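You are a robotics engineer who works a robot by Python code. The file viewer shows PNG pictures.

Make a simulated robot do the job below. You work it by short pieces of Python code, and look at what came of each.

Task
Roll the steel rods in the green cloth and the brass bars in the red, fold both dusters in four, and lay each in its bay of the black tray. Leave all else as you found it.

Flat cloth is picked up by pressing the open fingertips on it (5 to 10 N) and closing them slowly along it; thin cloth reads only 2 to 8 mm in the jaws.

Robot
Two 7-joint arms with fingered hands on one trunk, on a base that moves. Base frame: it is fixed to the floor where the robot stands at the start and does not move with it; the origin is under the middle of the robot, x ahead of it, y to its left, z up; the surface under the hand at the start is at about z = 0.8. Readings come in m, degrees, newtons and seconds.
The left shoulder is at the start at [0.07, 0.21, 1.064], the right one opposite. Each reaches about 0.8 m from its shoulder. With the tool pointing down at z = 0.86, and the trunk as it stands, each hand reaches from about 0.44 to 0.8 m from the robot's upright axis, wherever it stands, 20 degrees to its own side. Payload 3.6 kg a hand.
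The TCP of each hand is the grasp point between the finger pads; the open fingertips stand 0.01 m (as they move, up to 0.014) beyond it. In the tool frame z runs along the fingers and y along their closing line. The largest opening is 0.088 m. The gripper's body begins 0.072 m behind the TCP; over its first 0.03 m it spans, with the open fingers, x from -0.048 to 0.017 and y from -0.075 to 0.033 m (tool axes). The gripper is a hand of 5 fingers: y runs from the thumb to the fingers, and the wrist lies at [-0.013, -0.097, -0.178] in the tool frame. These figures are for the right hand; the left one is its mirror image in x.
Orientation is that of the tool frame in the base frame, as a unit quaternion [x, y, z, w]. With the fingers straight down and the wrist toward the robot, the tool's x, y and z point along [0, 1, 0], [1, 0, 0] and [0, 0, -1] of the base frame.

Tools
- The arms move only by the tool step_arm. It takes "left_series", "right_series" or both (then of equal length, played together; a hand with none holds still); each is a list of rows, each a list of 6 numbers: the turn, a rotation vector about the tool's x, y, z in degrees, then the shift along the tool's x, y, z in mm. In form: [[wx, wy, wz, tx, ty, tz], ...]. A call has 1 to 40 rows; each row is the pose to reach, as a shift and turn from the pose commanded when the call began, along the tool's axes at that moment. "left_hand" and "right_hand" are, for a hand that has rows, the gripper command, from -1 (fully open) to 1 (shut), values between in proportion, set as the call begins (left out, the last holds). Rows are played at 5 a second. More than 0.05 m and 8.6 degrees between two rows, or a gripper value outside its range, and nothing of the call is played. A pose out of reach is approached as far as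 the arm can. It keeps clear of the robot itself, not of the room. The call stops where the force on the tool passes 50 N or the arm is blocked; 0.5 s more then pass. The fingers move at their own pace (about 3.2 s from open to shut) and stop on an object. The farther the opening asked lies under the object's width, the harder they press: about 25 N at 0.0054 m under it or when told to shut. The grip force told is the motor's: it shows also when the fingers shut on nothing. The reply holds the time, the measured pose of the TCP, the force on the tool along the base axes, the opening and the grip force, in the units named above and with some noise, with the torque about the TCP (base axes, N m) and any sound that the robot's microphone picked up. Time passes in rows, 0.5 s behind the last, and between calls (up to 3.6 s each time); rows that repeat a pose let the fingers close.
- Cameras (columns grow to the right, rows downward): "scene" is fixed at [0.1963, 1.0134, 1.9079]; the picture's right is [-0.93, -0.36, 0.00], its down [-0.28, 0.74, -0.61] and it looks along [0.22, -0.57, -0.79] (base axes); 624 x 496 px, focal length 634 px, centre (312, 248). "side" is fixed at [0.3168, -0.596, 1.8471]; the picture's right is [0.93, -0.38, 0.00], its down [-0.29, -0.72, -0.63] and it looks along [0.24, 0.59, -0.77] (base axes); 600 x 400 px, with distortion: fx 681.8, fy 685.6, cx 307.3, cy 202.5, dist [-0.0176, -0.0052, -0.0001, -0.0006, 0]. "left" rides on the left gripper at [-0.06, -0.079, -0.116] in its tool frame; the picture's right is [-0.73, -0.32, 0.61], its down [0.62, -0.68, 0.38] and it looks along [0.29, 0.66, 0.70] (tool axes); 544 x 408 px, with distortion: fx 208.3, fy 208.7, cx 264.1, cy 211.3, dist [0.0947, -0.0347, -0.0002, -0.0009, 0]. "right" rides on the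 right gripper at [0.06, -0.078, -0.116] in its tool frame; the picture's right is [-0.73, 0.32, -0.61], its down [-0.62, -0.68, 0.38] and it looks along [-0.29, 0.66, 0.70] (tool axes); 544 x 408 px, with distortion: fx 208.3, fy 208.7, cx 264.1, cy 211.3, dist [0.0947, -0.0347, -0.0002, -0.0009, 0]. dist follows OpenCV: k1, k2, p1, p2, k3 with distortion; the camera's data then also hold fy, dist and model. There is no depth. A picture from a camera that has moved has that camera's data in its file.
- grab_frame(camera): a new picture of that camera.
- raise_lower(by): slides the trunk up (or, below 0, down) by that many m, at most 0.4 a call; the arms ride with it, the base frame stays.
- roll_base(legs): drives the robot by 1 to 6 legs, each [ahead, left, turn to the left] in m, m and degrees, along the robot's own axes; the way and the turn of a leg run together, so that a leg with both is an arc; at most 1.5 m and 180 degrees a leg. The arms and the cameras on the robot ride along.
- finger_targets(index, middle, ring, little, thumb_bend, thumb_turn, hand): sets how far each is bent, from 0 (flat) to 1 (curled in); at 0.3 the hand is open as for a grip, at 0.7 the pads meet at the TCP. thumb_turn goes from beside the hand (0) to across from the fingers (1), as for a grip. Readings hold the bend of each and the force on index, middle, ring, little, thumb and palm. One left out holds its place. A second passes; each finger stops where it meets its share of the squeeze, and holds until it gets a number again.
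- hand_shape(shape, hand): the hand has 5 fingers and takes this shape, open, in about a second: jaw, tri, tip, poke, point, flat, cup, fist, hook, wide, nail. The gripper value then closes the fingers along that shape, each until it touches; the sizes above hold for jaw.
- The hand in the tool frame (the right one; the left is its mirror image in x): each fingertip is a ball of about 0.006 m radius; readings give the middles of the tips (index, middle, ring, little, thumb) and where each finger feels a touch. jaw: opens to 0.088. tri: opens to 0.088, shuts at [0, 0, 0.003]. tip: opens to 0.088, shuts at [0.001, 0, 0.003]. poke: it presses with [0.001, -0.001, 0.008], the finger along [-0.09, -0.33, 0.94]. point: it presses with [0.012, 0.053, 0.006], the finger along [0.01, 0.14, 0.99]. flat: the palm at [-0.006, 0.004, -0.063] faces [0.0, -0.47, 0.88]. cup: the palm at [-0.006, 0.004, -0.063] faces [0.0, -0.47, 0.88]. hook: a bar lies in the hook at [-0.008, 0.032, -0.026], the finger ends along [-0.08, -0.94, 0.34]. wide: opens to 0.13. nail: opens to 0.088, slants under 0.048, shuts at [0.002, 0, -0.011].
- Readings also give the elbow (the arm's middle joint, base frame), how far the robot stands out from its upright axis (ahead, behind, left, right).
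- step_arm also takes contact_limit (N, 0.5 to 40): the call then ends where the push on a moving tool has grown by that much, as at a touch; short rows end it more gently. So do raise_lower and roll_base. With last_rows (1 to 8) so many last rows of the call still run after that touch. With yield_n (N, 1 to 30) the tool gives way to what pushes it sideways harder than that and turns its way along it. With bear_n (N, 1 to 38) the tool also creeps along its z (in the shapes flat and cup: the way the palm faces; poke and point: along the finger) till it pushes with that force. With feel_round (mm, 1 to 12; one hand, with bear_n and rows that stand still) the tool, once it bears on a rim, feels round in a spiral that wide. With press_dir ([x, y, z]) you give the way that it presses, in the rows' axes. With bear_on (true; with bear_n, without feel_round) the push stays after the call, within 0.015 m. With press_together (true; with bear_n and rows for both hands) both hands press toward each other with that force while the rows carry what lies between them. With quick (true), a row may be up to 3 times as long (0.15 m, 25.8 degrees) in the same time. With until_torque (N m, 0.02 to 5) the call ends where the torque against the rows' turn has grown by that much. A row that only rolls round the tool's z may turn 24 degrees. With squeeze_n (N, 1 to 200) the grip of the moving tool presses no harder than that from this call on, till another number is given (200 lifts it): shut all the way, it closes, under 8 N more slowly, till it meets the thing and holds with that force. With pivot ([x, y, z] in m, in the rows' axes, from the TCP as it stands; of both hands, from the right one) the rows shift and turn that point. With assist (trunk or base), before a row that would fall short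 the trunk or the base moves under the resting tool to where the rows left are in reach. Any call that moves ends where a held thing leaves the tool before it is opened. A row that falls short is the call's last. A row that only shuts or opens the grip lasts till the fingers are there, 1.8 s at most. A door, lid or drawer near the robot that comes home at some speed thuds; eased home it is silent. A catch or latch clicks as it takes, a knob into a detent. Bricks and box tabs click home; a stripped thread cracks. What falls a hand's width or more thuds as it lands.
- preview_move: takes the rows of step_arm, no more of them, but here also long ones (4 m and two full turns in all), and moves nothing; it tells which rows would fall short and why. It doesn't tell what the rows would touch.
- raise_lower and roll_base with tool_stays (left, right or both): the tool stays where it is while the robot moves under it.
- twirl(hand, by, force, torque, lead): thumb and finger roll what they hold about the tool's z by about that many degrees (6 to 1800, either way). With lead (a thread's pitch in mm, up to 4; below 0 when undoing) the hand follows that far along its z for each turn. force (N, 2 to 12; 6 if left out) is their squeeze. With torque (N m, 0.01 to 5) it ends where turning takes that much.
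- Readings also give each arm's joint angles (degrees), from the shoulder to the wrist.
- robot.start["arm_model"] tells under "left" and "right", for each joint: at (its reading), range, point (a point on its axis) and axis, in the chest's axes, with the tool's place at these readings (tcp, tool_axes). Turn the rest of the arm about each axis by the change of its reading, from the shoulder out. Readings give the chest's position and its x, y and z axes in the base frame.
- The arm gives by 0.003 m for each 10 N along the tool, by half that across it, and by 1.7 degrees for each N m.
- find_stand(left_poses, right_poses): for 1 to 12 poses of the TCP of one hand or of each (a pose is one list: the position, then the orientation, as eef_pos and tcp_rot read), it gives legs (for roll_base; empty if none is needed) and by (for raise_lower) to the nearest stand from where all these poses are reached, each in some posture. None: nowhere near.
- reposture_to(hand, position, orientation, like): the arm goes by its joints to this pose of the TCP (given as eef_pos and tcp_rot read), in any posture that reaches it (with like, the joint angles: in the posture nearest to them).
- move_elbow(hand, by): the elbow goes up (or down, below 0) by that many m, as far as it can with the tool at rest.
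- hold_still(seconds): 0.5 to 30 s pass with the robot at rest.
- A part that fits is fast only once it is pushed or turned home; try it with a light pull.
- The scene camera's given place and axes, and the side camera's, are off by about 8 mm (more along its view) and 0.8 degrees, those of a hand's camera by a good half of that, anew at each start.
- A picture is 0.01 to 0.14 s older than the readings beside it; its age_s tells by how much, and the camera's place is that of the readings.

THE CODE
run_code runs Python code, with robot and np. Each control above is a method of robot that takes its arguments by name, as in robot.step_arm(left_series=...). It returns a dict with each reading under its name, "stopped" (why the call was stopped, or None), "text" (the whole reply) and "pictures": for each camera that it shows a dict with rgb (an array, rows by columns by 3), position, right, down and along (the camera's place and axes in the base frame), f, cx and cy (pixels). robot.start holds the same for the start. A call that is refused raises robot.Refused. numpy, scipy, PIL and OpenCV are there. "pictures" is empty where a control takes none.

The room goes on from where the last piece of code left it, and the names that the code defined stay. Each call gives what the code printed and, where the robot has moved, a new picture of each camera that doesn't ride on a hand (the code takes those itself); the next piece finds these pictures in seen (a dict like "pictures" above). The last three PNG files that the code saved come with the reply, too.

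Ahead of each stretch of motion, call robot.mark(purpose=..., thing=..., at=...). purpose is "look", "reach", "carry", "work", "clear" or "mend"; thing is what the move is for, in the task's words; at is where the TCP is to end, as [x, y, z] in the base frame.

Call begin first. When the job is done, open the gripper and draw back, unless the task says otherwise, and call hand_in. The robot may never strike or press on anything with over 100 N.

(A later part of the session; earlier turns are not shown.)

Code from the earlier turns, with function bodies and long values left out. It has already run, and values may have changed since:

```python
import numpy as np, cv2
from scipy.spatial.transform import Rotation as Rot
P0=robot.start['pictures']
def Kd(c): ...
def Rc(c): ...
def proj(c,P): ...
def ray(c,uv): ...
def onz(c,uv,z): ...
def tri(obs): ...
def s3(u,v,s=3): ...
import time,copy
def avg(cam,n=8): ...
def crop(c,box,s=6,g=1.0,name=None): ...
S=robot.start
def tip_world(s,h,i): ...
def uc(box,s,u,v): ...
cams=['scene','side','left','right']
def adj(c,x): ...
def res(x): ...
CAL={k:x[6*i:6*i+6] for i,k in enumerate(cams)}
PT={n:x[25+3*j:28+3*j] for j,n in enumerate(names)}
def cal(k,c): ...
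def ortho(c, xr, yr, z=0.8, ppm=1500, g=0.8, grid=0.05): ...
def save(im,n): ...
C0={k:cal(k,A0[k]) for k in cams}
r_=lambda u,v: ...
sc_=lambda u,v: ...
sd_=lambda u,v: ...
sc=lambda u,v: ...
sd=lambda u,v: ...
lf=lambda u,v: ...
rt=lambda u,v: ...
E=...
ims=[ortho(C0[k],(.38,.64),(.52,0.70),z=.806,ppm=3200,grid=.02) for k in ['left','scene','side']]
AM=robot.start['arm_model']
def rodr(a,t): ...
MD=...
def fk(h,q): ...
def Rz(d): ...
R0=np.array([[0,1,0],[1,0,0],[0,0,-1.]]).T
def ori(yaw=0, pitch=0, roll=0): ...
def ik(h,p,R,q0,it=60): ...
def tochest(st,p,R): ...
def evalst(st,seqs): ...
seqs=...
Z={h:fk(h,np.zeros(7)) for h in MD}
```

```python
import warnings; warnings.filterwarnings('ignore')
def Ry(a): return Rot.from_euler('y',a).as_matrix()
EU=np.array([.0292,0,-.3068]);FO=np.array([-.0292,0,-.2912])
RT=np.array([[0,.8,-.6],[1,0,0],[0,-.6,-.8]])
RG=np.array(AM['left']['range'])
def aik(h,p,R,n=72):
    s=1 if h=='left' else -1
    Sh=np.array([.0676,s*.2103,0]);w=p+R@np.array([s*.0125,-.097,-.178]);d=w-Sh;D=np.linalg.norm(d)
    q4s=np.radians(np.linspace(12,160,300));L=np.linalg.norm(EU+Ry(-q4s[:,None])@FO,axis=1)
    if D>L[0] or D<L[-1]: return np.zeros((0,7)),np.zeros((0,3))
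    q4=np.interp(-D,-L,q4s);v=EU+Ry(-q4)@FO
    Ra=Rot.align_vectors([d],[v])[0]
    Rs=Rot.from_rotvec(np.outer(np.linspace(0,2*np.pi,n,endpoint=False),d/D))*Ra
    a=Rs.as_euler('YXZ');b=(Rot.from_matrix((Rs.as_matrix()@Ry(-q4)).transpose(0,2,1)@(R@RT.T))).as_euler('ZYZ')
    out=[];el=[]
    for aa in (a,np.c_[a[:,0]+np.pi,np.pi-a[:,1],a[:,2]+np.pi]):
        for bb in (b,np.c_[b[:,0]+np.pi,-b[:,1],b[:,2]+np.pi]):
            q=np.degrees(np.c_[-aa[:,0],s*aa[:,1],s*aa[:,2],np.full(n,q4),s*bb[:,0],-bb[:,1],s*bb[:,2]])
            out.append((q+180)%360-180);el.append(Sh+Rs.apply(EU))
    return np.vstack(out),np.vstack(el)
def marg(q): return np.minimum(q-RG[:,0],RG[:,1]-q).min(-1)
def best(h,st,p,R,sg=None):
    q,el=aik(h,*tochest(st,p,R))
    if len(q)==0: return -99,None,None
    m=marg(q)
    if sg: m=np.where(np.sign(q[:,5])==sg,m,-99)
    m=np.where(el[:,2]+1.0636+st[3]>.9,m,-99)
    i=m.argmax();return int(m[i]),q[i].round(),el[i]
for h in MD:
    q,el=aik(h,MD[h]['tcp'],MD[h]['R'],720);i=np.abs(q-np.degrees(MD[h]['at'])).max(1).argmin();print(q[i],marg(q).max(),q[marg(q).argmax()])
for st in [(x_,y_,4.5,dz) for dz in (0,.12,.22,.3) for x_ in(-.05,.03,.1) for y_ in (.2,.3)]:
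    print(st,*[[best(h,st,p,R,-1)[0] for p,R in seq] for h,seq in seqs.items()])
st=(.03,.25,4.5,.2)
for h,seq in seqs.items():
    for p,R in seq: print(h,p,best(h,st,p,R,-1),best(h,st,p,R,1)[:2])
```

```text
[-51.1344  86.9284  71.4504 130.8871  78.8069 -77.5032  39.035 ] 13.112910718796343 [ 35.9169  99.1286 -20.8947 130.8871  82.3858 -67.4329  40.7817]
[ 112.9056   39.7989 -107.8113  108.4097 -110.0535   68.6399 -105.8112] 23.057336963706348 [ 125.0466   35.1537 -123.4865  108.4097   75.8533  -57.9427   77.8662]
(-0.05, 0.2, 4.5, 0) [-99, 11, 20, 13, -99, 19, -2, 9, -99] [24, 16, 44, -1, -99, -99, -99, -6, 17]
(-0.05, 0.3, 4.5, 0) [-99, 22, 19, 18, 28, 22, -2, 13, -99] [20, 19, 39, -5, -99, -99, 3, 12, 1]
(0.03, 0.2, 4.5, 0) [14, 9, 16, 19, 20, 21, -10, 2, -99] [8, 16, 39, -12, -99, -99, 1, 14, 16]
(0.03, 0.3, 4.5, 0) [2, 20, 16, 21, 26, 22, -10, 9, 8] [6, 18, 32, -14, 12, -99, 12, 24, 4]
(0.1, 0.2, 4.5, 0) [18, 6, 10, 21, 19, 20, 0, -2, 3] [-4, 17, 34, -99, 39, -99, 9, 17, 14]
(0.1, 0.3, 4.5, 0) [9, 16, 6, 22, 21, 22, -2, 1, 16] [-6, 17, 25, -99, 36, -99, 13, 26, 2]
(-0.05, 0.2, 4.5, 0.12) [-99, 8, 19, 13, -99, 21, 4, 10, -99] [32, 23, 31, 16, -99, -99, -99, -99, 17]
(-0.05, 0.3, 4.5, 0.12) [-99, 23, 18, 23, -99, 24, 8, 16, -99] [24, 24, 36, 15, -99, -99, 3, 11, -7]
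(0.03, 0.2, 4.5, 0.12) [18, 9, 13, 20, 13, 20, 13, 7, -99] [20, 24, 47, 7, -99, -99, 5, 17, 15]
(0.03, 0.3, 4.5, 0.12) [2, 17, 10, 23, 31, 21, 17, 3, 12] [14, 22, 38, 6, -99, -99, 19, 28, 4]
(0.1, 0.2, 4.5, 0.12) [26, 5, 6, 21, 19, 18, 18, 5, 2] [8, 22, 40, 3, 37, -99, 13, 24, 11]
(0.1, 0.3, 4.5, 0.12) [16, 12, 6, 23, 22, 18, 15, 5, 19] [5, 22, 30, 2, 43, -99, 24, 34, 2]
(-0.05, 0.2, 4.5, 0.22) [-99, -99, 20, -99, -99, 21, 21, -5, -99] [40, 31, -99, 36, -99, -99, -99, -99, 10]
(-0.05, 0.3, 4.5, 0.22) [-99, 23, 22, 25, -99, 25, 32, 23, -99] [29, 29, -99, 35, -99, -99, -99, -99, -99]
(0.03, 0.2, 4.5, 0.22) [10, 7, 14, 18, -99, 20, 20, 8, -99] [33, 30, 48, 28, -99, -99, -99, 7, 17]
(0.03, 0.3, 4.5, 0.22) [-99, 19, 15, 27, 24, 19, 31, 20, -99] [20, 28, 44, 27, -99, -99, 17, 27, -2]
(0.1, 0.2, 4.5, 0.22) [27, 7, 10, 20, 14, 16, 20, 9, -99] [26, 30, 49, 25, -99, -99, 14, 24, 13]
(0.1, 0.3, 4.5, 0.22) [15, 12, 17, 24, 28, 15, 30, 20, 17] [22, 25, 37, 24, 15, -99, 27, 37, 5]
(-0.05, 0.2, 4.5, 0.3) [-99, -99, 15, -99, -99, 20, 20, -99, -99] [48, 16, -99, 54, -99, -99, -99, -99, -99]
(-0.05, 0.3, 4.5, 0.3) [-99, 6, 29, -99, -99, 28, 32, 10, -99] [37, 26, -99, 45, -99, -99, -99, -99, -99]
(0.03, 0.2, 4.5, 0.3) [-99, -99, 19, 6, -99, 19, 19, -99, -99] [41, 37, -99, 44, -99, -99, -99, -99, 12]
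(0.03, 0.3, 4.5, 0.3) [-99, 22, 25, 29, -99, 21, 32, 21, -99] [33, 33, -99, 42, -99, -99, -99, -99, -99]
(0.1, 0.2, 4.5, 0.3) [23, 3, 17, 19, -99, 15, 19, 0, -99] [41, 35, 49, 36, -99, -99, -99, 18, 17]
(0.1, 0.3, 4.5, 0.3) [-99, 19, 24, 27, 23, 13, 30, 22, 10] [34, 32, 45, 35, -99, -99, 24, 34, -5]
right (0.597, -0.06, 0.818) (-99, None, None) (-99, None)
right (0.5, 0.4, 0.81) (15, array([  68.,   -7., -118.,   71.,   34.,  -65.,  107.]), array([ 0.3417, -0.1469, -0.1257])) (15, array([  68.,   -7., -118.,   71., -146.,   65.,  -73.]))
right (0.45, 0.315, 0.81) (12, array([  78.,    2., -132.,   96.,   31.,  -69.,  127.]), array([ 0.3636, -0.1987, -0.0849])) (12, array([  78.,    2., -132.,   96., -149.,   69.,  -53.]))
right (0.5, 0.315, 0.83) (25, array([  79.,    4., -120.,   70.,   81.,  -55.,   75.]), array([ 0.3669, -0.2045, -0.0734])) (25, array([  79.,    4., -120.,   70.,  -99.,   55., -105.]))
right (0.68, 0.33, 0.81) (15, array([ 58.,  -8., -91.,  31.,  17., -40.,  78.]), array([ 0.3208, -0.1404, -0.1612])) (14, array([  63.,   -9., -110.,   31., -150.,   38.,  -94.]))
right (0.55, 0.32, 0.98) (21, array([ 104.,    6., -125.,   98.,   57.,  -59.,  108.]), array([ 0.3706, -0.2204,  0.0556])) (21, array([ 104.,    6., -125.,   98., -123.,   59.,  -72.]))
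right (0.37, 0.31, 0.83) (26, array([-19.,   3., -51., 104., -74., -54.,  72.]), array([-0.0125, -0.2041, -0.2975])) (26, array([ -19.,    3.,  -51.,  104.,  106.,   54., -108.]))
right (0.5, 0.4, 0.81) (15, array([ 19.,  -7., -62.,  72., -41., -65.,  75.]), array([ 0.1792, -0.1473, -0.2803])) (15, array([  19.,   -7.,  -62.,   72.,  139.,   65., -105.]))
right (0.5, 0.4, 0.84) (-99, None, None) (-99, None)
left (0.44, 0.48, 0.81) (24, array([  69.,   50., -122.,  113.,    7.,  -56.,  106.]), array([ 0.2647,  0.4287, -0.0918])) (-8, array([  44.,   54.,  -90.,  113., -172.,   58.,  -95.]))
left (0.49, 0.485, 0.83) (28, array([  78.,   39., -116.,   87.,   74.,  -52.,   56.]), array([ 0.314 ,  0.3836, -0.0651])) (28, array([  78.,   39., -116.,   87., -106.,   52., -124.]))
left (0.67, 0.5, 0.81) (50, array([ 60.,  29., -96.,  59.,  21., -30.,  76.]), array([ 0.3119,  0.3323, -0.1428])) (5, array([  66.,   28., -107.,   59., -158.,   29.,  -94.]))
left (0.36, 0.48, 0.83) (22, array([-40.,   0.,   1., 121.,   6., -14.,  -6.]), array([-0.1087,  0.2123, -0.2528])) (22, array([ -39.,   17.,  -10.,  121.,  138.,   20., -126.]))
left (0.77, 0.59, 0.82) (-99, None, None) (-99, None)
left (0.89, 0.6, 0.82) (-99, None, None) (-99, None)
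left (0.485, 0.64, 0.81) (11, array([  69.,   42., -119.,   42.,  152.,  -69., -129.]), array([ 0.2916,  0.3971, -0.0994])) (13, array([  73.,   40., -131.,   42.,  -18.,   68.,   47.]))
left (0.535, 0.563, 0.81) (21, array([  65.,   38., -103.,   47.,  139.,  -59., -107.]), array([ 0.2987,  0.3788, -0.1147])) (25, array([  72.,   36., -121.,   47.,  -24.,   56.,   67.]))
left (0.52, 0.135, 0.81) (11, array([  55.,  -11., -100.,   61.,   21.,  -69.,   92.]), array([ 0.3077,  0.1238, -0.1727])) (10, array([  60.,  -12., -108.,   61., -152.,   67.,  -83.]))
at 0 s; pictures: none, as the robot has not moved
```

```python
def fam(h,st,p,R,sg):
    q,el=aik(h,*tochest(st,p,R),48)
    if len(q)==0: return -99,None,None
    m=marg(q);m=np.where((np.sign(q[:,5])==sg)&(q[:,1]<90)&(q[:,2]<0)&(el[:,2]+1.0636+st[3]>.9),m,-99);i=m.argmax()
    return int(m[i]),q[i].round(),el[i]
G=lambda s,t,z:np.r_[np.array([.4352,.395])+Rz(4.1)[:2,:2]@[s,t],z]
Rd=lambda s,t,z:np.r_[np.array([.460,.127])+Rz(4.2)[:2,:2]@[s,t],z]
def folds(F,sg): return [(F(.02,sg*.08,.81),ori(4)),(F(.09,sg*.08,.82),ori(4,25)),(F(.24,sg*.08,.81),ori(4,0)),(F(.09,sg*.08,.97),ori(4)),(F(-.06,sg*.08,.83),ori(4,-25))]
seqs={'right':[((.597,-.055,.818),ori(95.6)),((.6,-.10,.818),ori(95.6)),(G(.06,0,.81),ori(4))]+folds(G,-1)+[((.768,.045,.81),ori(7,-15)),(Rd(.06,0,.81),ori(4))]+folds(Rd,-1),
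'left':folds(G,1)+[((.485,.64,.81),ori(-101)),((.535,.563,.81),ori(-87)),(Rd(.06,0,.81),ori(4))]+folds(Rd,1)}
t=time.time();out=[]
for st in [(x_,y_,hd,dz) for dz in (0.04,.1,.15) for x_ in(.02,.05,.08,.11) for y_ in (.21,.25,.29) for hd in (0,4.5,10)]:
    r=[[fam(h,st,p,R,-1)[0] for p,R in seq] for h,seq in seqs.items()]
    a=np.array(r[0]+r[1]);out.append((np.sum(np.exp(-np.maximum(a,-10)/6)),st,r))
out.sort(key=lambda o:o[0]);print(time.time()-t)
for o in out[:8]: print(round(o[0],2),o[1],*o[2])
st=out[0][1]
for h,seq in seqs.items():
    for p,R in seq: print(h,np.round(p,3),*fam(h,st,p,R,-1)[:2],*fam(h,st,p,R,1)[:2])
```

```text
1.5633573532104492
2.11 (0.05, 0.21, 4.5, 0.15) [20, 14, 9, 12, 20, 11, 20, 17, 51, 18, 19, 26, 39, 18, 9] [22, 27, 43, 20, 9, 9, 21, 13, 11, 23, 20, 19, 22]
2.21 (0.05, 0.25, 4.5, 0.15) [15, 7, 13, 10, 23, 22, 18, 21, 51, 20, 22, 27, 43, 19, 9] [19, 26, 39, 18, 9, 15, 26, 10, 13, 19, 10, 20, 18]
2.42 (0.05, 0.21, 10, 0.15) [21, 16, 12, 11, 23, 23, 17, 16, 53, 16, 18, 26, 39, 15, 8] [25, 28, 43, 24, 11, 6, 17, 11, 13, 20, 6, 20, 21]
2.46 (0.08, 0.21, 4.5, 0.15) [25, 19, 7, 10, 21, 18, 17, 18, 50, 13, 16, 25, 38, 13, 7] [17, 27, 41, 13, 7, 14, 24, 11, 10, 23, 25, 17, 22]
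2.54 (0.08, 0.25, 4.5, 0.15) [20, 15, 10, 8, 23, 25, 18, 20, 54, 15, 17, 26, 40, 13, 7] [16, 24, 38, 12, 6, 18, 29, 8, 10, 21, 18, 19, 19]
2.61 (0.05, 0.25, 0, 0.15) [12, 2, 10, 13, 21, 12, 20, 21, 43, 20, 24, 27, 43, 23, 11] [18, 26, 39, 15, 7, 16, 25, 12, 12, 24, 20, 18, 17]
2.62 (0.08, 0.21, 10, 0.15) [25, 20, 9, 8, 23, 25, 18, 16, 49, 12, 14, 25, 36, 9, 6] [20, 26, 41, 17, 9, 10, 22, 9, 11, 21, 16, 21, 23]
2.66 (0.08, 0.25, 0, 0.15) [18, 11, 9, 9, 22, 19, 20, 23, 54, 18, 19, 25, 40, 16, 8] [13, 25, 36, 8, 6, 19, 29, 9, 8, 23, 24, 19, 17]
right [ 0.597 -0.055  0.818] 20 [  75.   47. -110.   57.  142.  -61. -104.] 22 [  80.   45. -120.   57.  -30.   59.   72.]
right [ 0.6   -0.1    0.818] 14 [  75.   47. -113.   48.  147.  -67. -112.] 15 [  79.   45. -122.   48.  -25.   65.   65.]
right [0.495 0.399 0.81 ] 9 [  75.  -13. -118.   75.   41.  -71.  109.] 9 [  75.  -13. -118.   75. -139.   71.  -71.]
right [0.461 0.317 0.81 ] 12 [  88.   -8. -133.   98.   43.  -68.  131.] 12 [  88.   -8. -133.   98. -137.   68.  -49.]
right [0.531 0.322 0.82 ] 20 [  84.   -3. -120.   69.   82.  -57.   80.] 20 [  84.   -3. -120.   69.  -98.   57. -100.]
right [0.68  0.332 0.81 ] 11 [ 65. -11. -92.  33.  39. -50.  66.] 11 [  65.  -11.  -92.   33. -141.   50. -114.]
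right [0.531 0.322 0.97 ] 20 [ 113.   -2. -126.  100.   67.  -60.  114.] 20 [ 113.   -2. -126.  100. -113.   60.  -66.]
right [0.381 0.311 0.83 ] 17 [-19.  -5. -54. 109. -67. -61.  57.] 17 [ -19.   -5.  -54.  109.  113.   61. -123.]
right [0.768 0.045 0.81 ] 51 [ 63.  29. -91.  54.  26. -25.  66.] 10 [  63.   29.  -91.   54. -154.   25. -114.]
right [0.52  0.131 0.81 ] 18 [  82.   34. -126.  112.   23.  -63.  111.] 7 [  88.   30. -133.  112. -156.   60.  -62.]
right [0.486 0.049 0.81 ] 19 [  71.   55. -117.  122.   13.  -62.   99.] -2 [  61.   57. -104.  122. -167.   63.  -88.]
right [0.556 0.054 0.82 ] 26 [  86.   41. -120.   93.   72.  -51.   63.] 26 [  86.   41. -120.   93. -108.   51. -117.]
right [0.705 0.065 0.81 ] 39 [ 70.  33. -99.  68.  45. -41.  62.] 31 [  74.   32. -108.   68. -133.   38. -113.]
right [0.556 0.054 0.97 ] 18 [ 102.   56. -117.  124.   47.  -62.   83.] 18 [ 102.   56. -117.  124. -133.   62.  -97.]
right [0.406 0.043 0.83 ] 9 [-41.  -0.  -1. 134.  -3. -31.   2.] 9 [  9.  63. -74. 134. 139.  71. -83.]
left [0.449 0.476 0.81 ] 22 [ 47.  65. -89. 122.  14. -58.  82.] -1 [  11.   57.  -45.  122. -165.   63. -121.]
left [0.519 0.481 0.82 ] 27 [  82.   47. -114.   93.   70.  -53.   55.] 27 [  82.   47. -114.   93. -110.   53. -125.]
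left [0.669 0.492 0.81 ] 43 [  70.   37. -101.   69.   48.  -37.   58.] 34 [  75.   36. -110.   69. -130.   34. -118.]
left [0.519 0.481 0.97 ] 20 [  96.   65. -110.  124.   48.  -61.   73.] 20 [  96.   65. -110.  124. -132.   61. -107.]
left [0.37  0.471 0.83 ] 9 [-43.  21.  -2. 134. -12. -31.  30.] 9 [ -41.   34.   -9.  134.  152.   36. -125.]
left [0.485 0.64  0.81 ] 9 [  79.   51. -126.   52.  152.  -71. -129.] 11 [  83.   49. -136.   52.  -21.   70.   47.]
left [0.535 0.563 0.81 ] 21 [  74.   49. -111.   59.  142.  -59. -106.] 23 [  79.   47. -121.   59.  -30.   57.   71.]
left [0.52  0.131 0.81 ] 13 [  82.   -9. -125.   83.   44.  -66.  116.] 13 [  82.   -9. -125.   83. -136.   66.  -64.]
left [0.474 0.208 0.81 ] 11 [  87.    2. -131.  104.   37.  -70.  128.] 11 [  87.    2. -131.  104. -143.   70.  -52.]
left [0.544 0.213 0.82 ] 23 [  86.    3. -123.   75.   82.  -54.   79.] 23 [  86.    3. -123.   75.  -98.   54. -101.]
left [0.693 0.224 0.81 ] 20 [ 64.  -3. -88.  43.  35. -52.  64.] 20 [  67.   -3.  -95.   43. -140.   50. -113.]
left [0.544 0.213 0.97 ] 19 [ 111.    6. -125.  106.   62.  -61.  112.] 19 [ 111.    6. -125.  106. -118.   61.  -68.]
left [0.394 0.202 0.83 ] 22 [-20.   1. -50. 116. -62. -59.  54.] 22 [ -20.    1.  -50.  116.  118.   59. -126.]
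at 0 s; pictures: none, as the robot has not moved
```

```python
ST={'s':robot.start}
def upd(r,show=True,hs=('left','right')):
    ST['s']=r
    if show:
        print('t',r['clock'],'stopped:',r['stopped'])
        for h in hs:
            R=Rot.from_quat(r[h+'_tcp_rot']).as_matrix();e=Rot.from_matrix(R@R0.T).as_euler('ZYX',degrees=True)
            print(' ',h,np.array(r[h+'_eef_pos']),'ypr',e.round(1),'F',r[h+'_wrist_force'],'w',r[h+'_width'],'g',r[h+'_finger_force'],r[h+'_finger forces'],'q',r[h+'_joint angles'])
    return r
def pose(h): s=ST['s'];return np.array(s[h+'_eef_pos'],float),Rot.from_quat(s[h+'_tcp_rot']).as_matrix()
def shot(k,n=3): return cal(k,avg(k,n))
robot.mark(purpose='reach',thing='steel rods',at=[0.62,0.14,1.08])
upd(robot.raise_lower(by=0.14),False)
r=upd(robot.roll_base(legs=[[0.0686,0.2144,4.6]]));print(r['text'])
Lc=shot('left');Rcm=shot('right')
save(np.hstack([crop(Lc,(0,0,544,408),1.7),crop(Rcm,(0,0,544,408),1.7)]),'a.png')
```

```text
t 4.7 stopped: None
  left [0.4497 0.6041 1.1117] ypr [ 4.5  0.1 -0.1] F [0.6, -0.1, -0.2] w 0.0876 g 0.0 [0.1, 0.0, 0.1, 0.0, 0.1, 0.1] q [-51.2, 86.7, 71.1, 130.8, 78.6, -77.2, 38.8]
  right [0.626  0.1444 1.0821] ypr [ 4.5  0.1 -0.1] F [-0.7, 0.2, -0.1] w 0.0876 g 0.0 [0.0, 0.0, 0.0, 0.1, 0.0, 0.0] q [112.7, 39.6, -107.9, 108.3, -110.2, 68.6, -105.6]
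clock: 4.7
left_eef_pos: [0.4497, 0.6041, 1.1117]
left_tcp_rot: [0.679, 0.734, -0.001, 0.0]
left_wrist_force: [0.6, -0.1, -0.2]
left_ft_torque: [0.0, 0.06, 0.0]
left_width: 0.0876
left_finger_force: 0.0
left_shape: jaw
left_bend: [0.3, 0.3, 0.3, 0.3, 0.3, 0.97]
left_finger forces: [0.1, 0.0, 0.1, 0.0, 0.1, 0.1]
left_fingertips: [[-0.005, 0.0489, 0.0024], [0.0088, 0.05, 0.003], [0.023, 0.0503, 0.0], [0.0357, 0.0477, -0.0162], [0.0, -0.0503, 0.0009]]
left_joint angles: [-51.2, 86.7, 71.1, 130.8, 78.6, -77.2, 38.8]
left_elbow: [0.106, 0.746, 1.203]
right_eef_pos: [0.626, 0.1444, 1.0821]
right_tcp_rot: [0.679, 0.734, -0.001, 0.0]
right_wrist_force: [-0.7, 0.2, -0.1]
right_ft_torque: [-0.02, -0.09, -0.03]
right_width: 0.0876
right_finger_force: 0.0
right_shape: jaw
right_bend: [0.3, 0.3, 0.3, 0.3, 0.3, 0.97]
right_finger forces: [0.0, 0.0, 0.0, 0.1, 0.0, 0.0]
right_fingertips: [[0.0042, 0.049, 0.0012], [-0.0087, 0.0499, 0.0033], [-0.0231, 0.0503, -0.0005], [-0.0353, 0.0481, -0.0159], [0.0004, -0.0496, 0.0005]]
right_joint angles: [112.7, 39.6, -107.9, 108.3, -110.2, 68.6, -105.6]
right_elbow: [0.4, -0.137, 1.294]
trunk travel left (down, up): [-0.74, 0.2]
robot x, y, heading: [0.0662, 0.2215, 4.4]
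stands out: [0.62, 0.27, 0.58, 0.45]
chest position: [0.0655, 0.223, 1.2042]
chest axes: [[0.997, 0.0775, -0.0021], [-0.0775, 0.997, -0.0002], [0.0021, 0.0003, 1.0]]
at 5 s; pictures: scene, side, a.png
```

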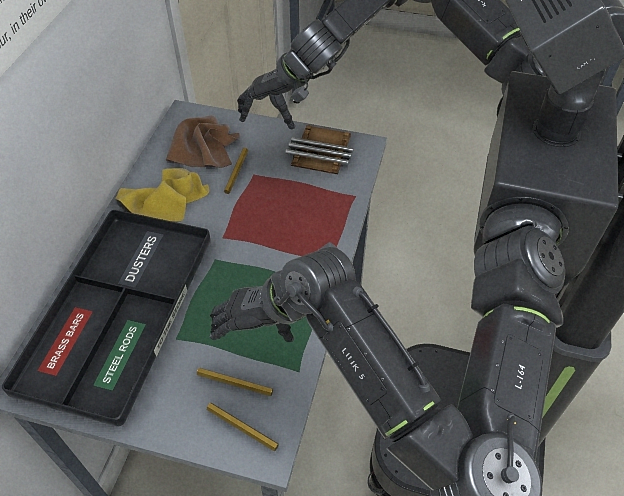

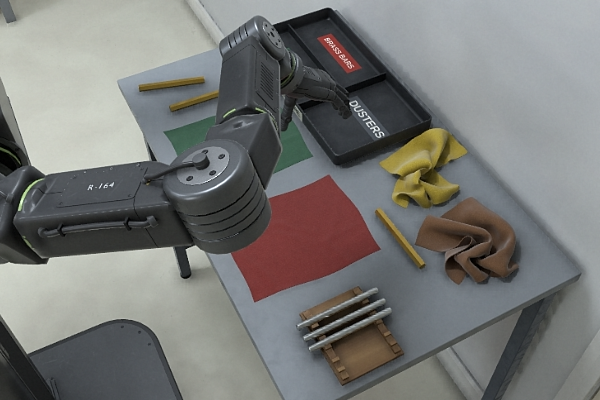

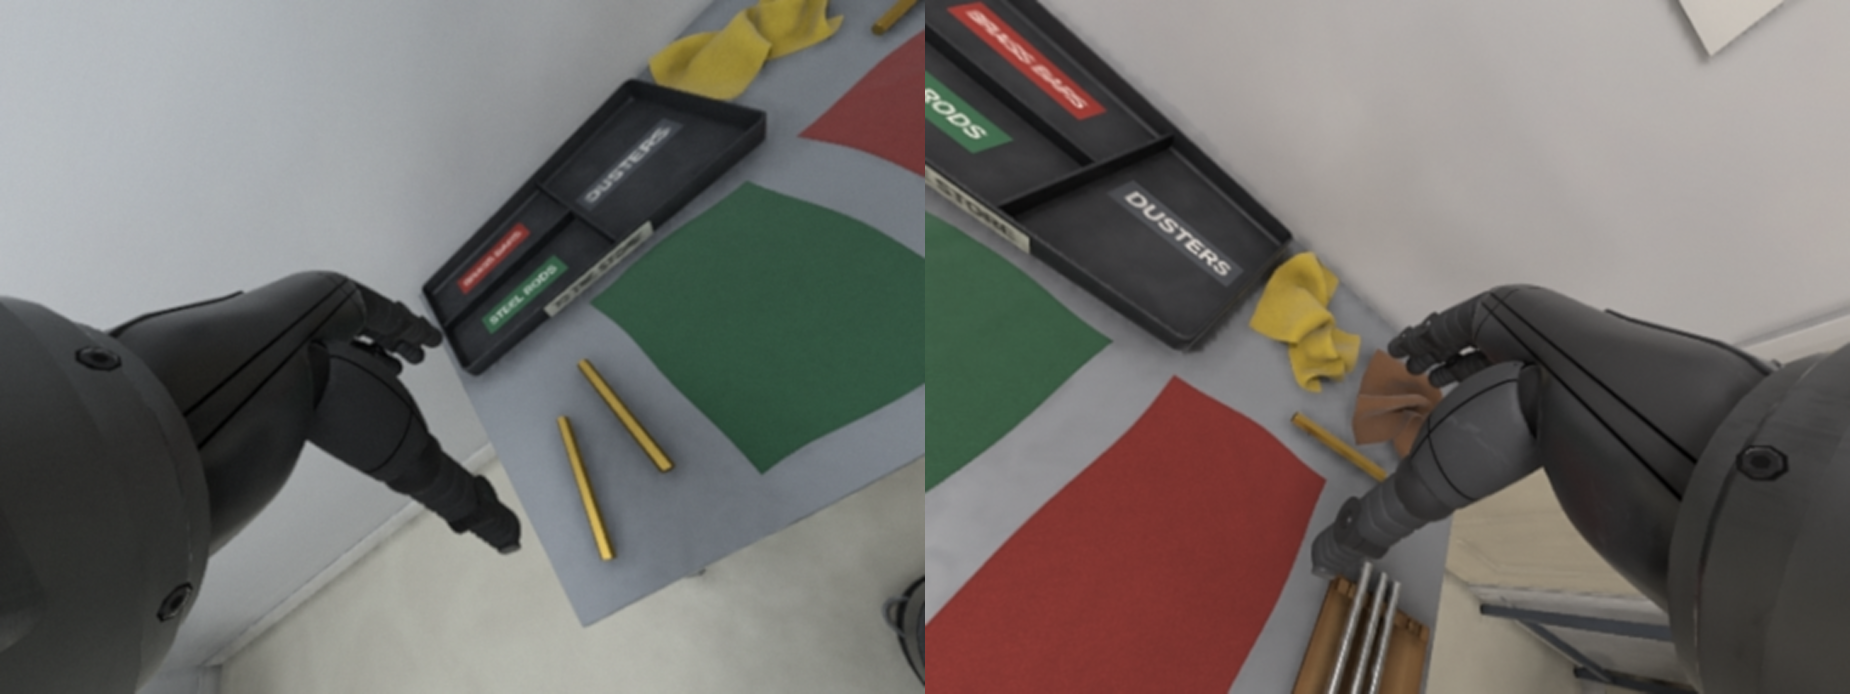

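```python
from scipy.interpolate import CubicSpline,PchipInterpolator
from scipy.spatial.transform import Slerp,RotationSpline
def torows(h,poses,frm=None):
    p0,Ra=frm if frm else pose(h)
    return [list(np.degrees(Rot.from_matrix(Ra.T@R).as_rotvec()))+list(1e3*Ra.T@(np.array(p)-p0)) for p,R in poses]
def curve(wps):
    P=np.array([w[0] for w in wps],float);Rr=Rot.from_matrix(np.array([w[1] for w in wps]))
    d=np.linalg.norm(np.diff(P,axis=0),axis=1)+.15*(Rr[:-1].inv()*Rr[1:]).magnitude()+1e-6
    u=np.r_[0,np.cumsum(d)]/d.sum()
    fp=PchipInterpolator(u,P);Rm=Rr.mean();fr=PchipInterpolator(u,(Rm.inv()*Rr).as_rotvec())
    return (lambda t:(fp(t),(Rm*Rot.from_rotvec(fr(t))).as_matrix()))
def plan(paths,v=.035,w=7.5,ease=.3,nmin=2,frm=None):
    cs={h:curve([frm[h] if frm else pose(h)]+list(wp)) for h,wp in paths.items()}
    for n in range(nmin,200):
        t=np.linspace(0,1,401);sp=np.minimum(1,np.minimum(t,1-t)/ease+.15) if ease else np.ones(401)
        s=np.r_[0,np.cumsum((sp[1:]+sp[:-1]))];s/=s[-1];ts=np.interp(np.arange(n+1)/n,t,s)
        ok=True;out={}
        for h,c in cs.items():
            P,Rm=c(ts);Rr=Rot.from_matrix(Rm)
            if np.linalg.norm(np.diff(P,axis=0),axis=1).max()>v or np.degrees((Rr[:-1].inv()*Rr[1:]).magnitude().max())>w: ok=False;break
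            out[h]=list(zip(P[1:],Rm[1:]))
        if ok: return out
def prev(paths,**k):
    pl=plan(paths,**k);r=robot.preview_move(**{h+'_series':torows(h,ps)[:40] for h,ps in pl.items()});print(len(next(iter(pl.values()))),r['text'] if isinstance(r,dict) else r);return r
def play(pl,grip={},show=True,**kw):
    n=len(next(iter(pl.values())))
    assert n<=40,n
    a={h+'_series':torows(h,ps) for h,ps in pl.items()};a.update({h+'_hand':g for h,g in grip.items()})
    return upd(robot.step_arm(**a,**kw),show,tuple(pl))
def go(paths,grip={},v=.035,w=7.5,ease=.3,nmin=2,hold=0,show=True,**kw):
    pl=plan(paths,v,w,ease,nmin)
    for h in pl: pl[h]+=[pl[h][-1]]*hold
    return play(pl,grip,show,**kw)
gv=lambda w:float(np.clip(1-2*w/.0876,-1,1))
def camat(h,p,R):
    c=dict(P0[h]);p0=np.array(S[h+'_eef_pos']);Ra=Rot.from_quat(S[h+'_tcp_rot']).as_matrix();M=R@Ra.T
    c['position']=p+M@(c['position']-p0)
    for k in('right','down','along'): c[k]=M@c[k]
    return cal(h,c)
v=ray(Rcm,(785/1.7,56/1.7))[0];p=Rcm['position'];print(p+v*(1.045-p[0])/v[0])
sign=np.array([[1.045,0,1.22],[1.005,.5,1.22],[1.005,.5,1.5],[1.045,0,1.5]])
for yw,pt,rl in [(45,0,0),(45,-20,0),(45,-20,-20),(45,0,-30),(30,-30,0),(45,-35,0),(60,-20,-20),(30,-20,-15),(45,-30,-15)]:
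    c=camat('right',np.array([.61,.06,1.03]),ori(yw,pt,rl));print(yw,pt,rl,proj(c,sign).round().tolist())
```

```text
[1.045  0.0941 1.2512]
45 0 0 [[594.0, 206.0], [419.0, -45.0], [-10000.0, -10000.0], [-10000.0, -10000.0]]
45 -20 0 [[491.0, 211.0], [326.0, 57.0], [433.0, -64.0], [-10000.0, -10000.0]]
45 -20 -20 [[415.0, 235.0], [329.0, 51.0], [454.0, -28.0], [578.0, 184.0]]
45 0 -30 [[444.0, 261.0], [441.0, 7.0], [-10000.0, -10000.0], [-10000.0, -10000.0]]
30 -30 0 [[402.0, 182.0], [258.0, 43.0], [343.0, -71.0], [531.0, 76.0]]
45 -35 0 [[433.0, 223.0], [282.0, 108.0], [354.0, 22.0], [557.0, 119.0]]
60 -20 -20 [[448.0, 288.0], [346.0, 111.0], [461.0, 48.0], [-10000.0, -10000.0]]
30 -20 -15 [[403.0, 185.0], [302.0, -26.0], [-10000.0, -10000.0], [563.0, 113.0]]
45 -30 -15 [[400.0, 232.0], [291.0, 80.0], [386.0, 5.0], [533.0, 163.0]]
at 5 s; pictures: none, as the robot has not moved
```

```python
wp={'right':[((.61,.06,1.03),ori(45,-30,-15))]}
prev({'right':wp['right']+[((.597,-.052,.87),ori(95.6))]})
robot.mark(purpose='look',thing='notice on the wall, on the way to the steel rods',at=[.61,.06,1.03])
go(wp,{'right':gv(.022)})
c=shot('right',6)
# rectify on the wall plane
ppm=2200;Yw,Zw=np.meshgrid(.62-np.arange(int(.62*ppm))/ppm,1.58-np.arange(int(.4*ppm))/ppm)
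uv=proj(c,np.c_[(1.047-.078*Yw).ravel(),Yw.ravel(),Zw.ravel()]).astype(np.float32)
im=cv2.remap(c['rgb'],uv[:,0].reshape(Yw.shape),uv[:,1].reshape(Yw.shape),cv2.INTER_CUBIC)
save(np.clip(im,0,255).astype(np.uint8),'a.png');crop(c,(0,0,544,408),2,name='b.png');
```

```text
23 right hand would fall short: row 15, 16, 17, 18, 19, 20, 21, 22, 23 (row 15: joint 3, 5 at its end (1 is at the shoulder); short by 0.017 m and 6.0 degrees; another posture of the arm reaches the last pose; with assist the robot looks for a place from which the rows are in reach)
right fingertips at the last pose, as now bent (base frame): [[0.586, -0.004, 0.869], [0.6, -0.002, 0.868], [0.614, 0.0, 0.871], [0.627, -0.001, 0.887], [0.601, -0.102, 0.87]]
t 7.6 stopped: None
  right [0.6094 0.0595 1.0302] ypr [ 44.8 -30.2 -14.9] F [-1.2, -0.8, -0.2] w 0.0221 g 0.2 [0.1, 0.0, 0.1, 0.1, 0.1, 0.1] q [92.9, 74.1, -107.6, 125.6, -164.3, 25.2, -120.3]
at 8 s; pictures: scene, side, a.png, b.png
```

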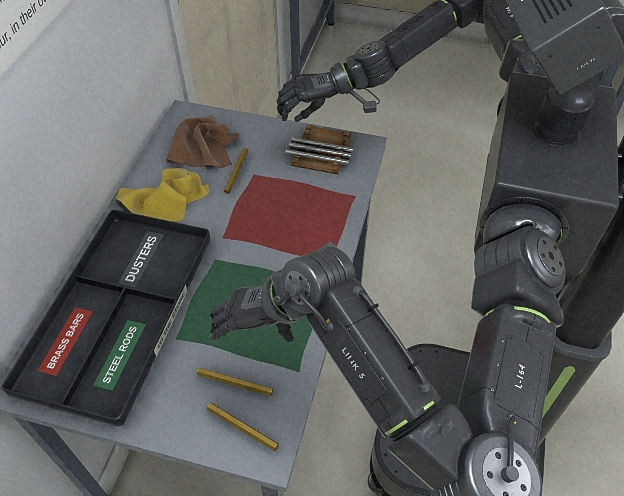

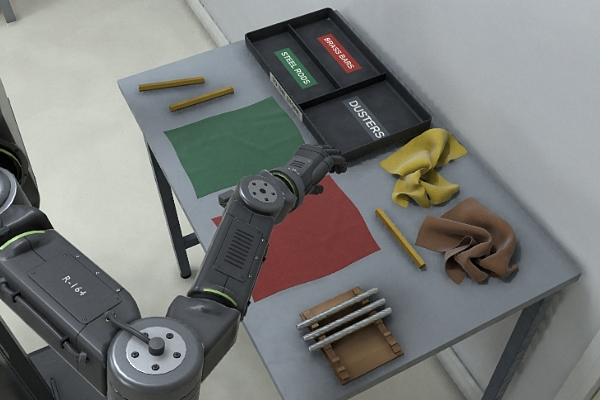

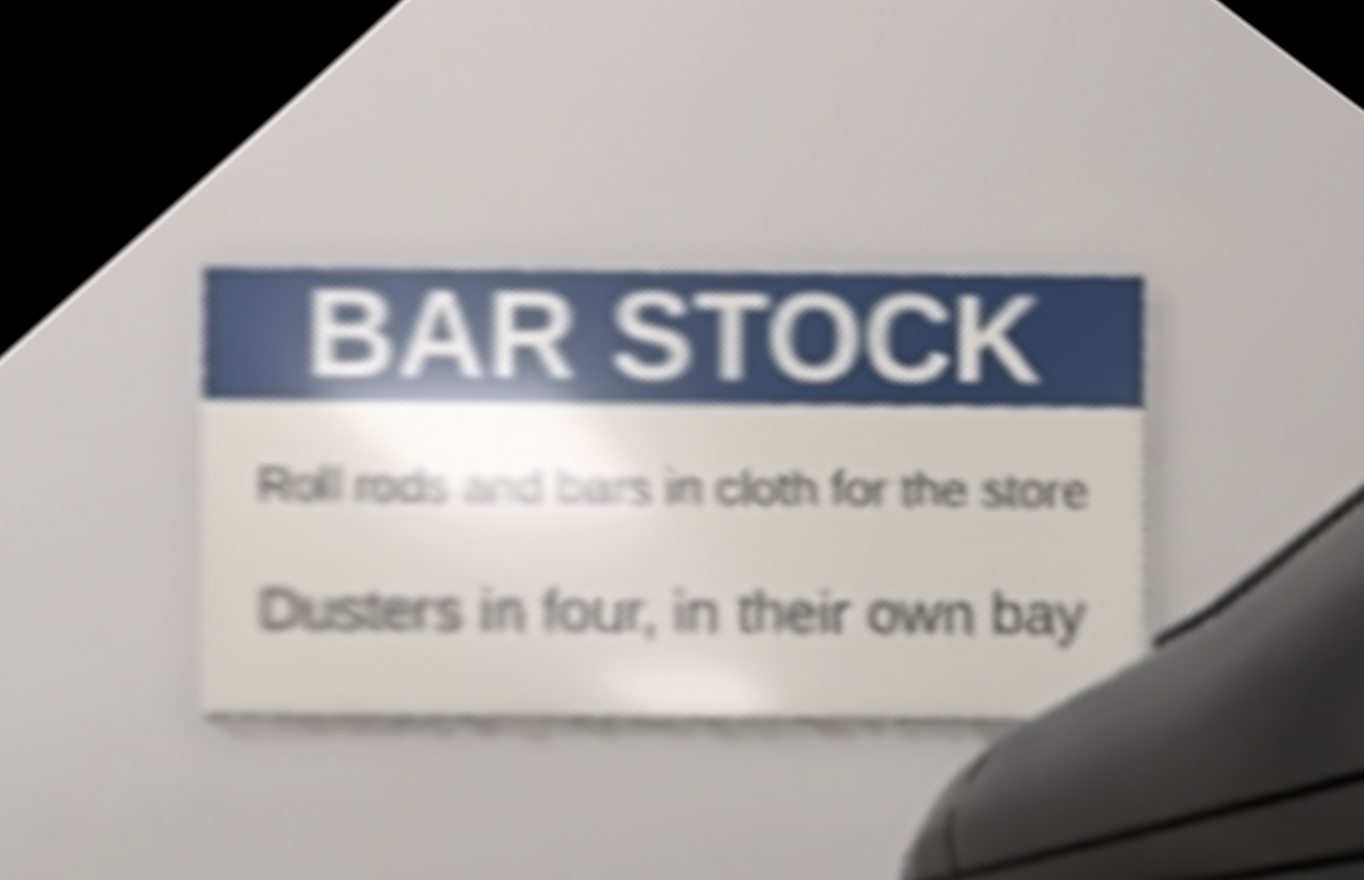

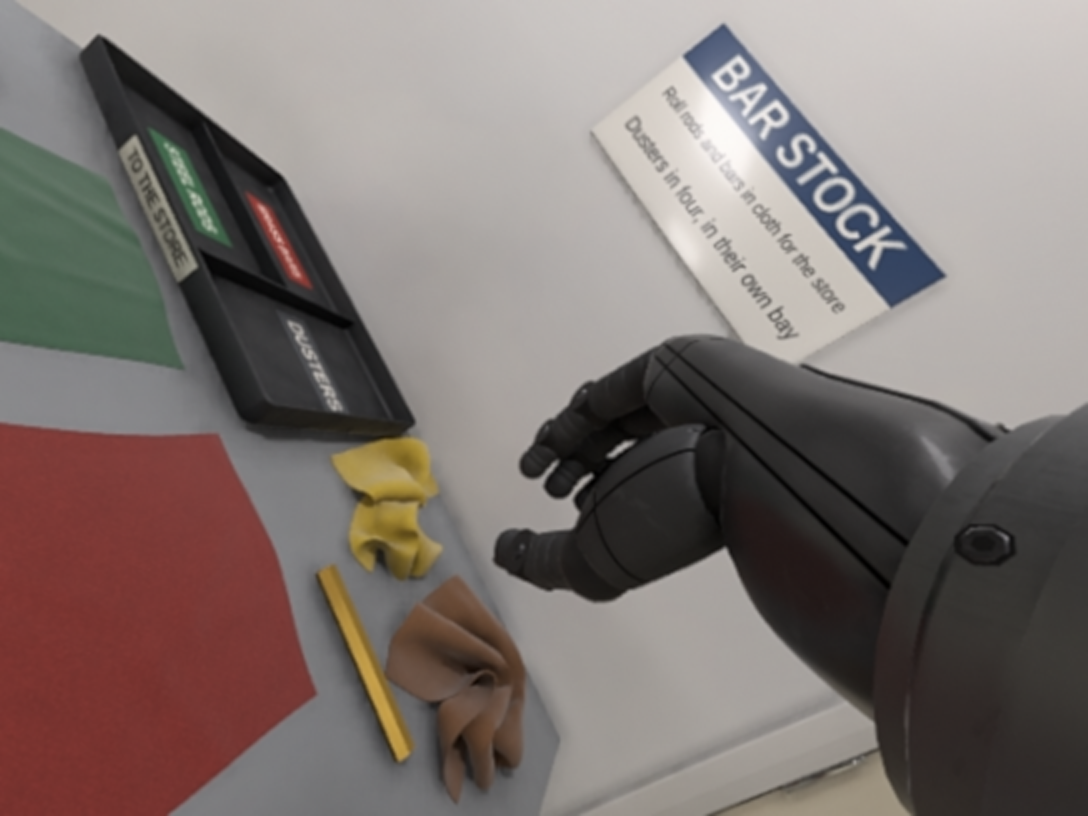

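```python
def stand(): s=ST['s'];x,y,hd=s['robot x, y, heading'];return (x,y,hd,s['chest position'][2]-1.0636)
def quat(R): return Rot.from_matrix(R).as_quat().tolist()
p=np.array([.597,-.052,.905]);R=ori(95.6)
m,q,_=fam('right',stand(),p,R,-1);print(m,q)
robot.mark(purpose='reach',thing='first steel rod',at=[.597,-.052,.818])
try:
    r=upd(robot.reposture_to(hand='right',position=p.tolist(),orientation=quat(R),like=q.tolist()),hs=('right',))
    print(r['right_fingertips'])
    c=shot('right',4);sd0=shot('side',4)
    crop(c,(0,0,544,408),2,.8,name='a.png');save(np.hstack([ortho(k,(.5,.7),(-.16,0.0),z=.8155,ppm=3600,grid=.02) for k in (c,sd0)]),'b.png')
except robot.Refused as e: print(e)
```

```text
18 [  92.   57. -117.   74.  139.  -63.  -94.]
t 12.7 stopped: None
  right [ 0.5969 -0.0522  0.905 ] ypr [95.7 -0.   0.1] F [0.0, -0.6, -0.7] w 0.0221 g 0.1 [0.1, 0.0, 0.0, 0.1, 0.0, 0.0] q [89.6, 58.0, -112.9, 74.7, 136.8, -63.8, -93.1]
[[0.0043, 0.017, 0.0034], [-0.0091, 0.0168, 0.0029], [-0.0232, 0.0186, 0.0001], [-0.0358, 0.0191, -0.01], [0.0001, -0.0184, 0.0033]]
at 13 s; pictures: scene, side, a.png, b.png
```

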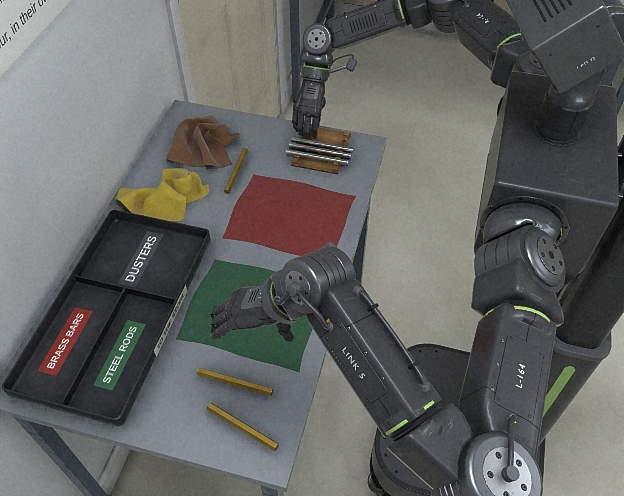

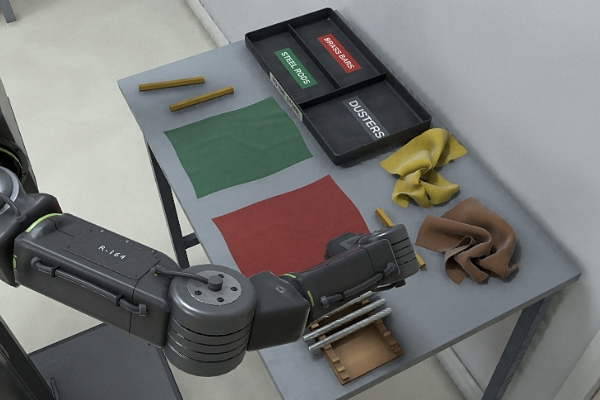

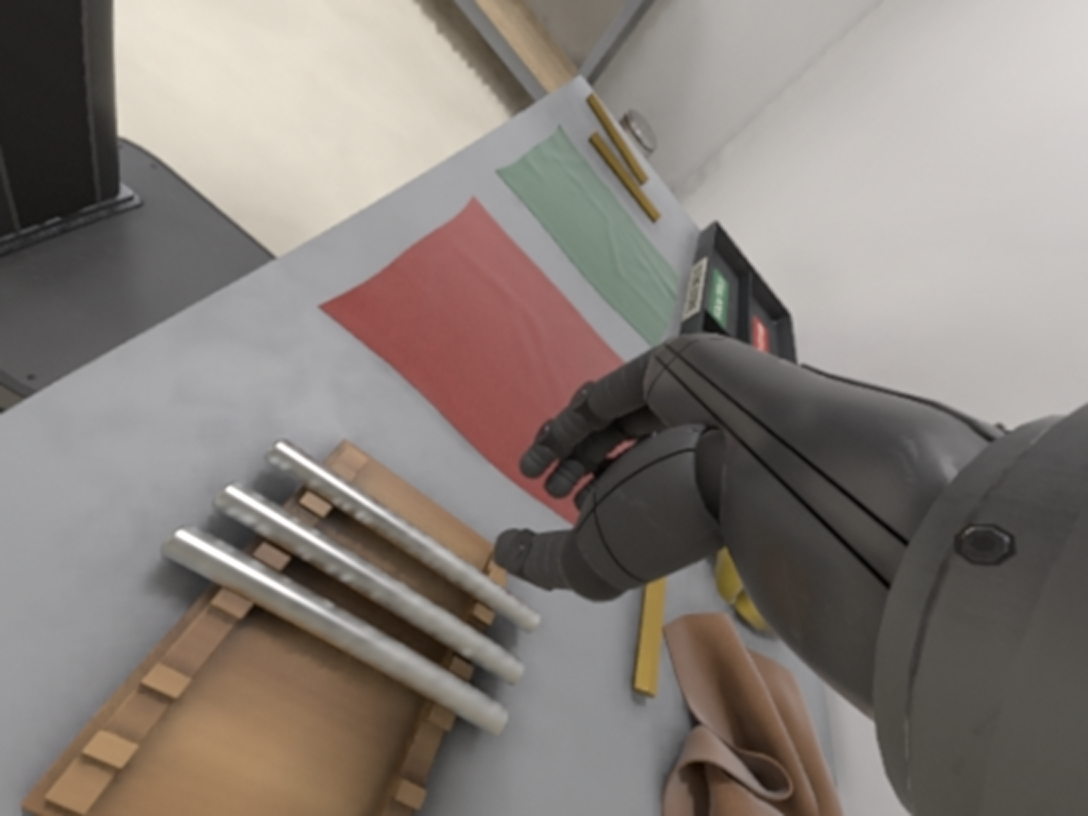

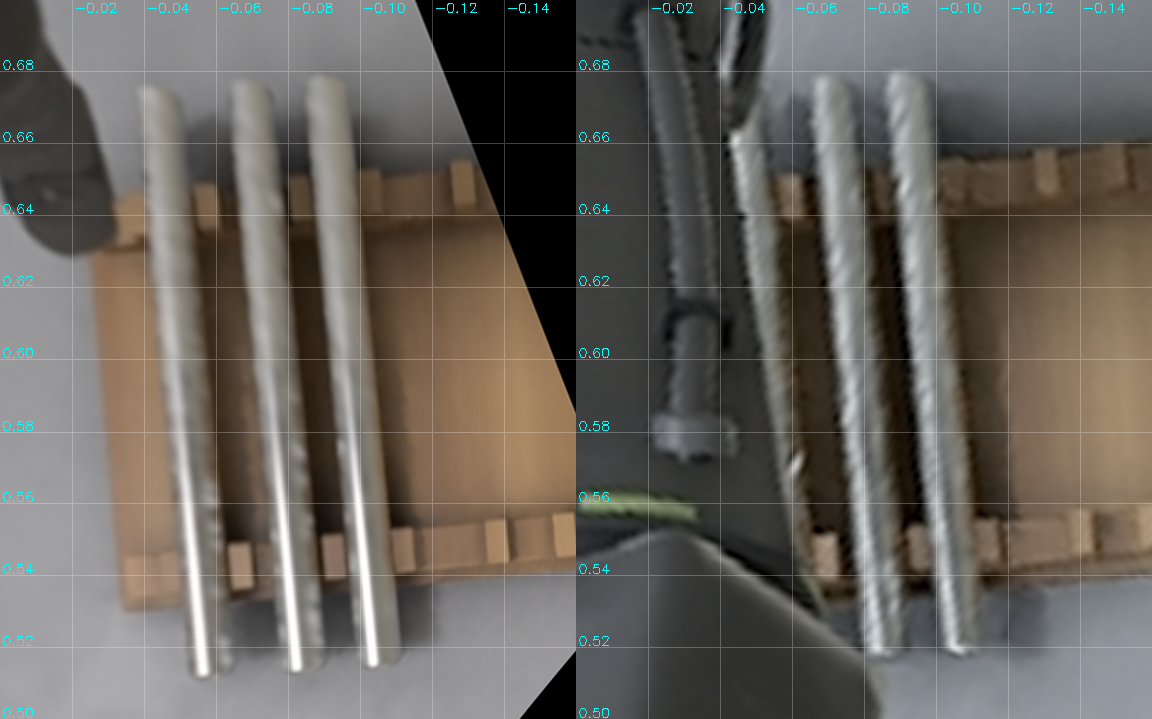

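```python
def uncal(k,c):
    c=dict(c);x=CAL[k];R=Rot.from_rotvec(x[3:]).as_matrix().T@Rc(c);c['position']=c['position']-x[:3]@R;c['right'],c['down'],c['along']=R;return c
V={k:(k,P0[k]) for k in cams}
V['L1']=('left',uncal('left',Lc));V['R1']=('right',uncal('right',Rcm));V['R3']=('right',uncal('right',c))
V['R2']=('right',uncal('right',camat('right',np.array([0.6094,0.0595,1.0302]),ori(44.8,-30.2,-14.9))))
c3=c
crop(c3,(60,200,290,380),6,.8,'a.png');crop(c3,(140,20,400,180),6,.8,'b.png')
save(np.vstack([crop(Lc,(300,60,544,345),4,.8)[:, :960],]),'c.png')
```

```text
at 13 s; pictures: a.png, b.png, c.png
```

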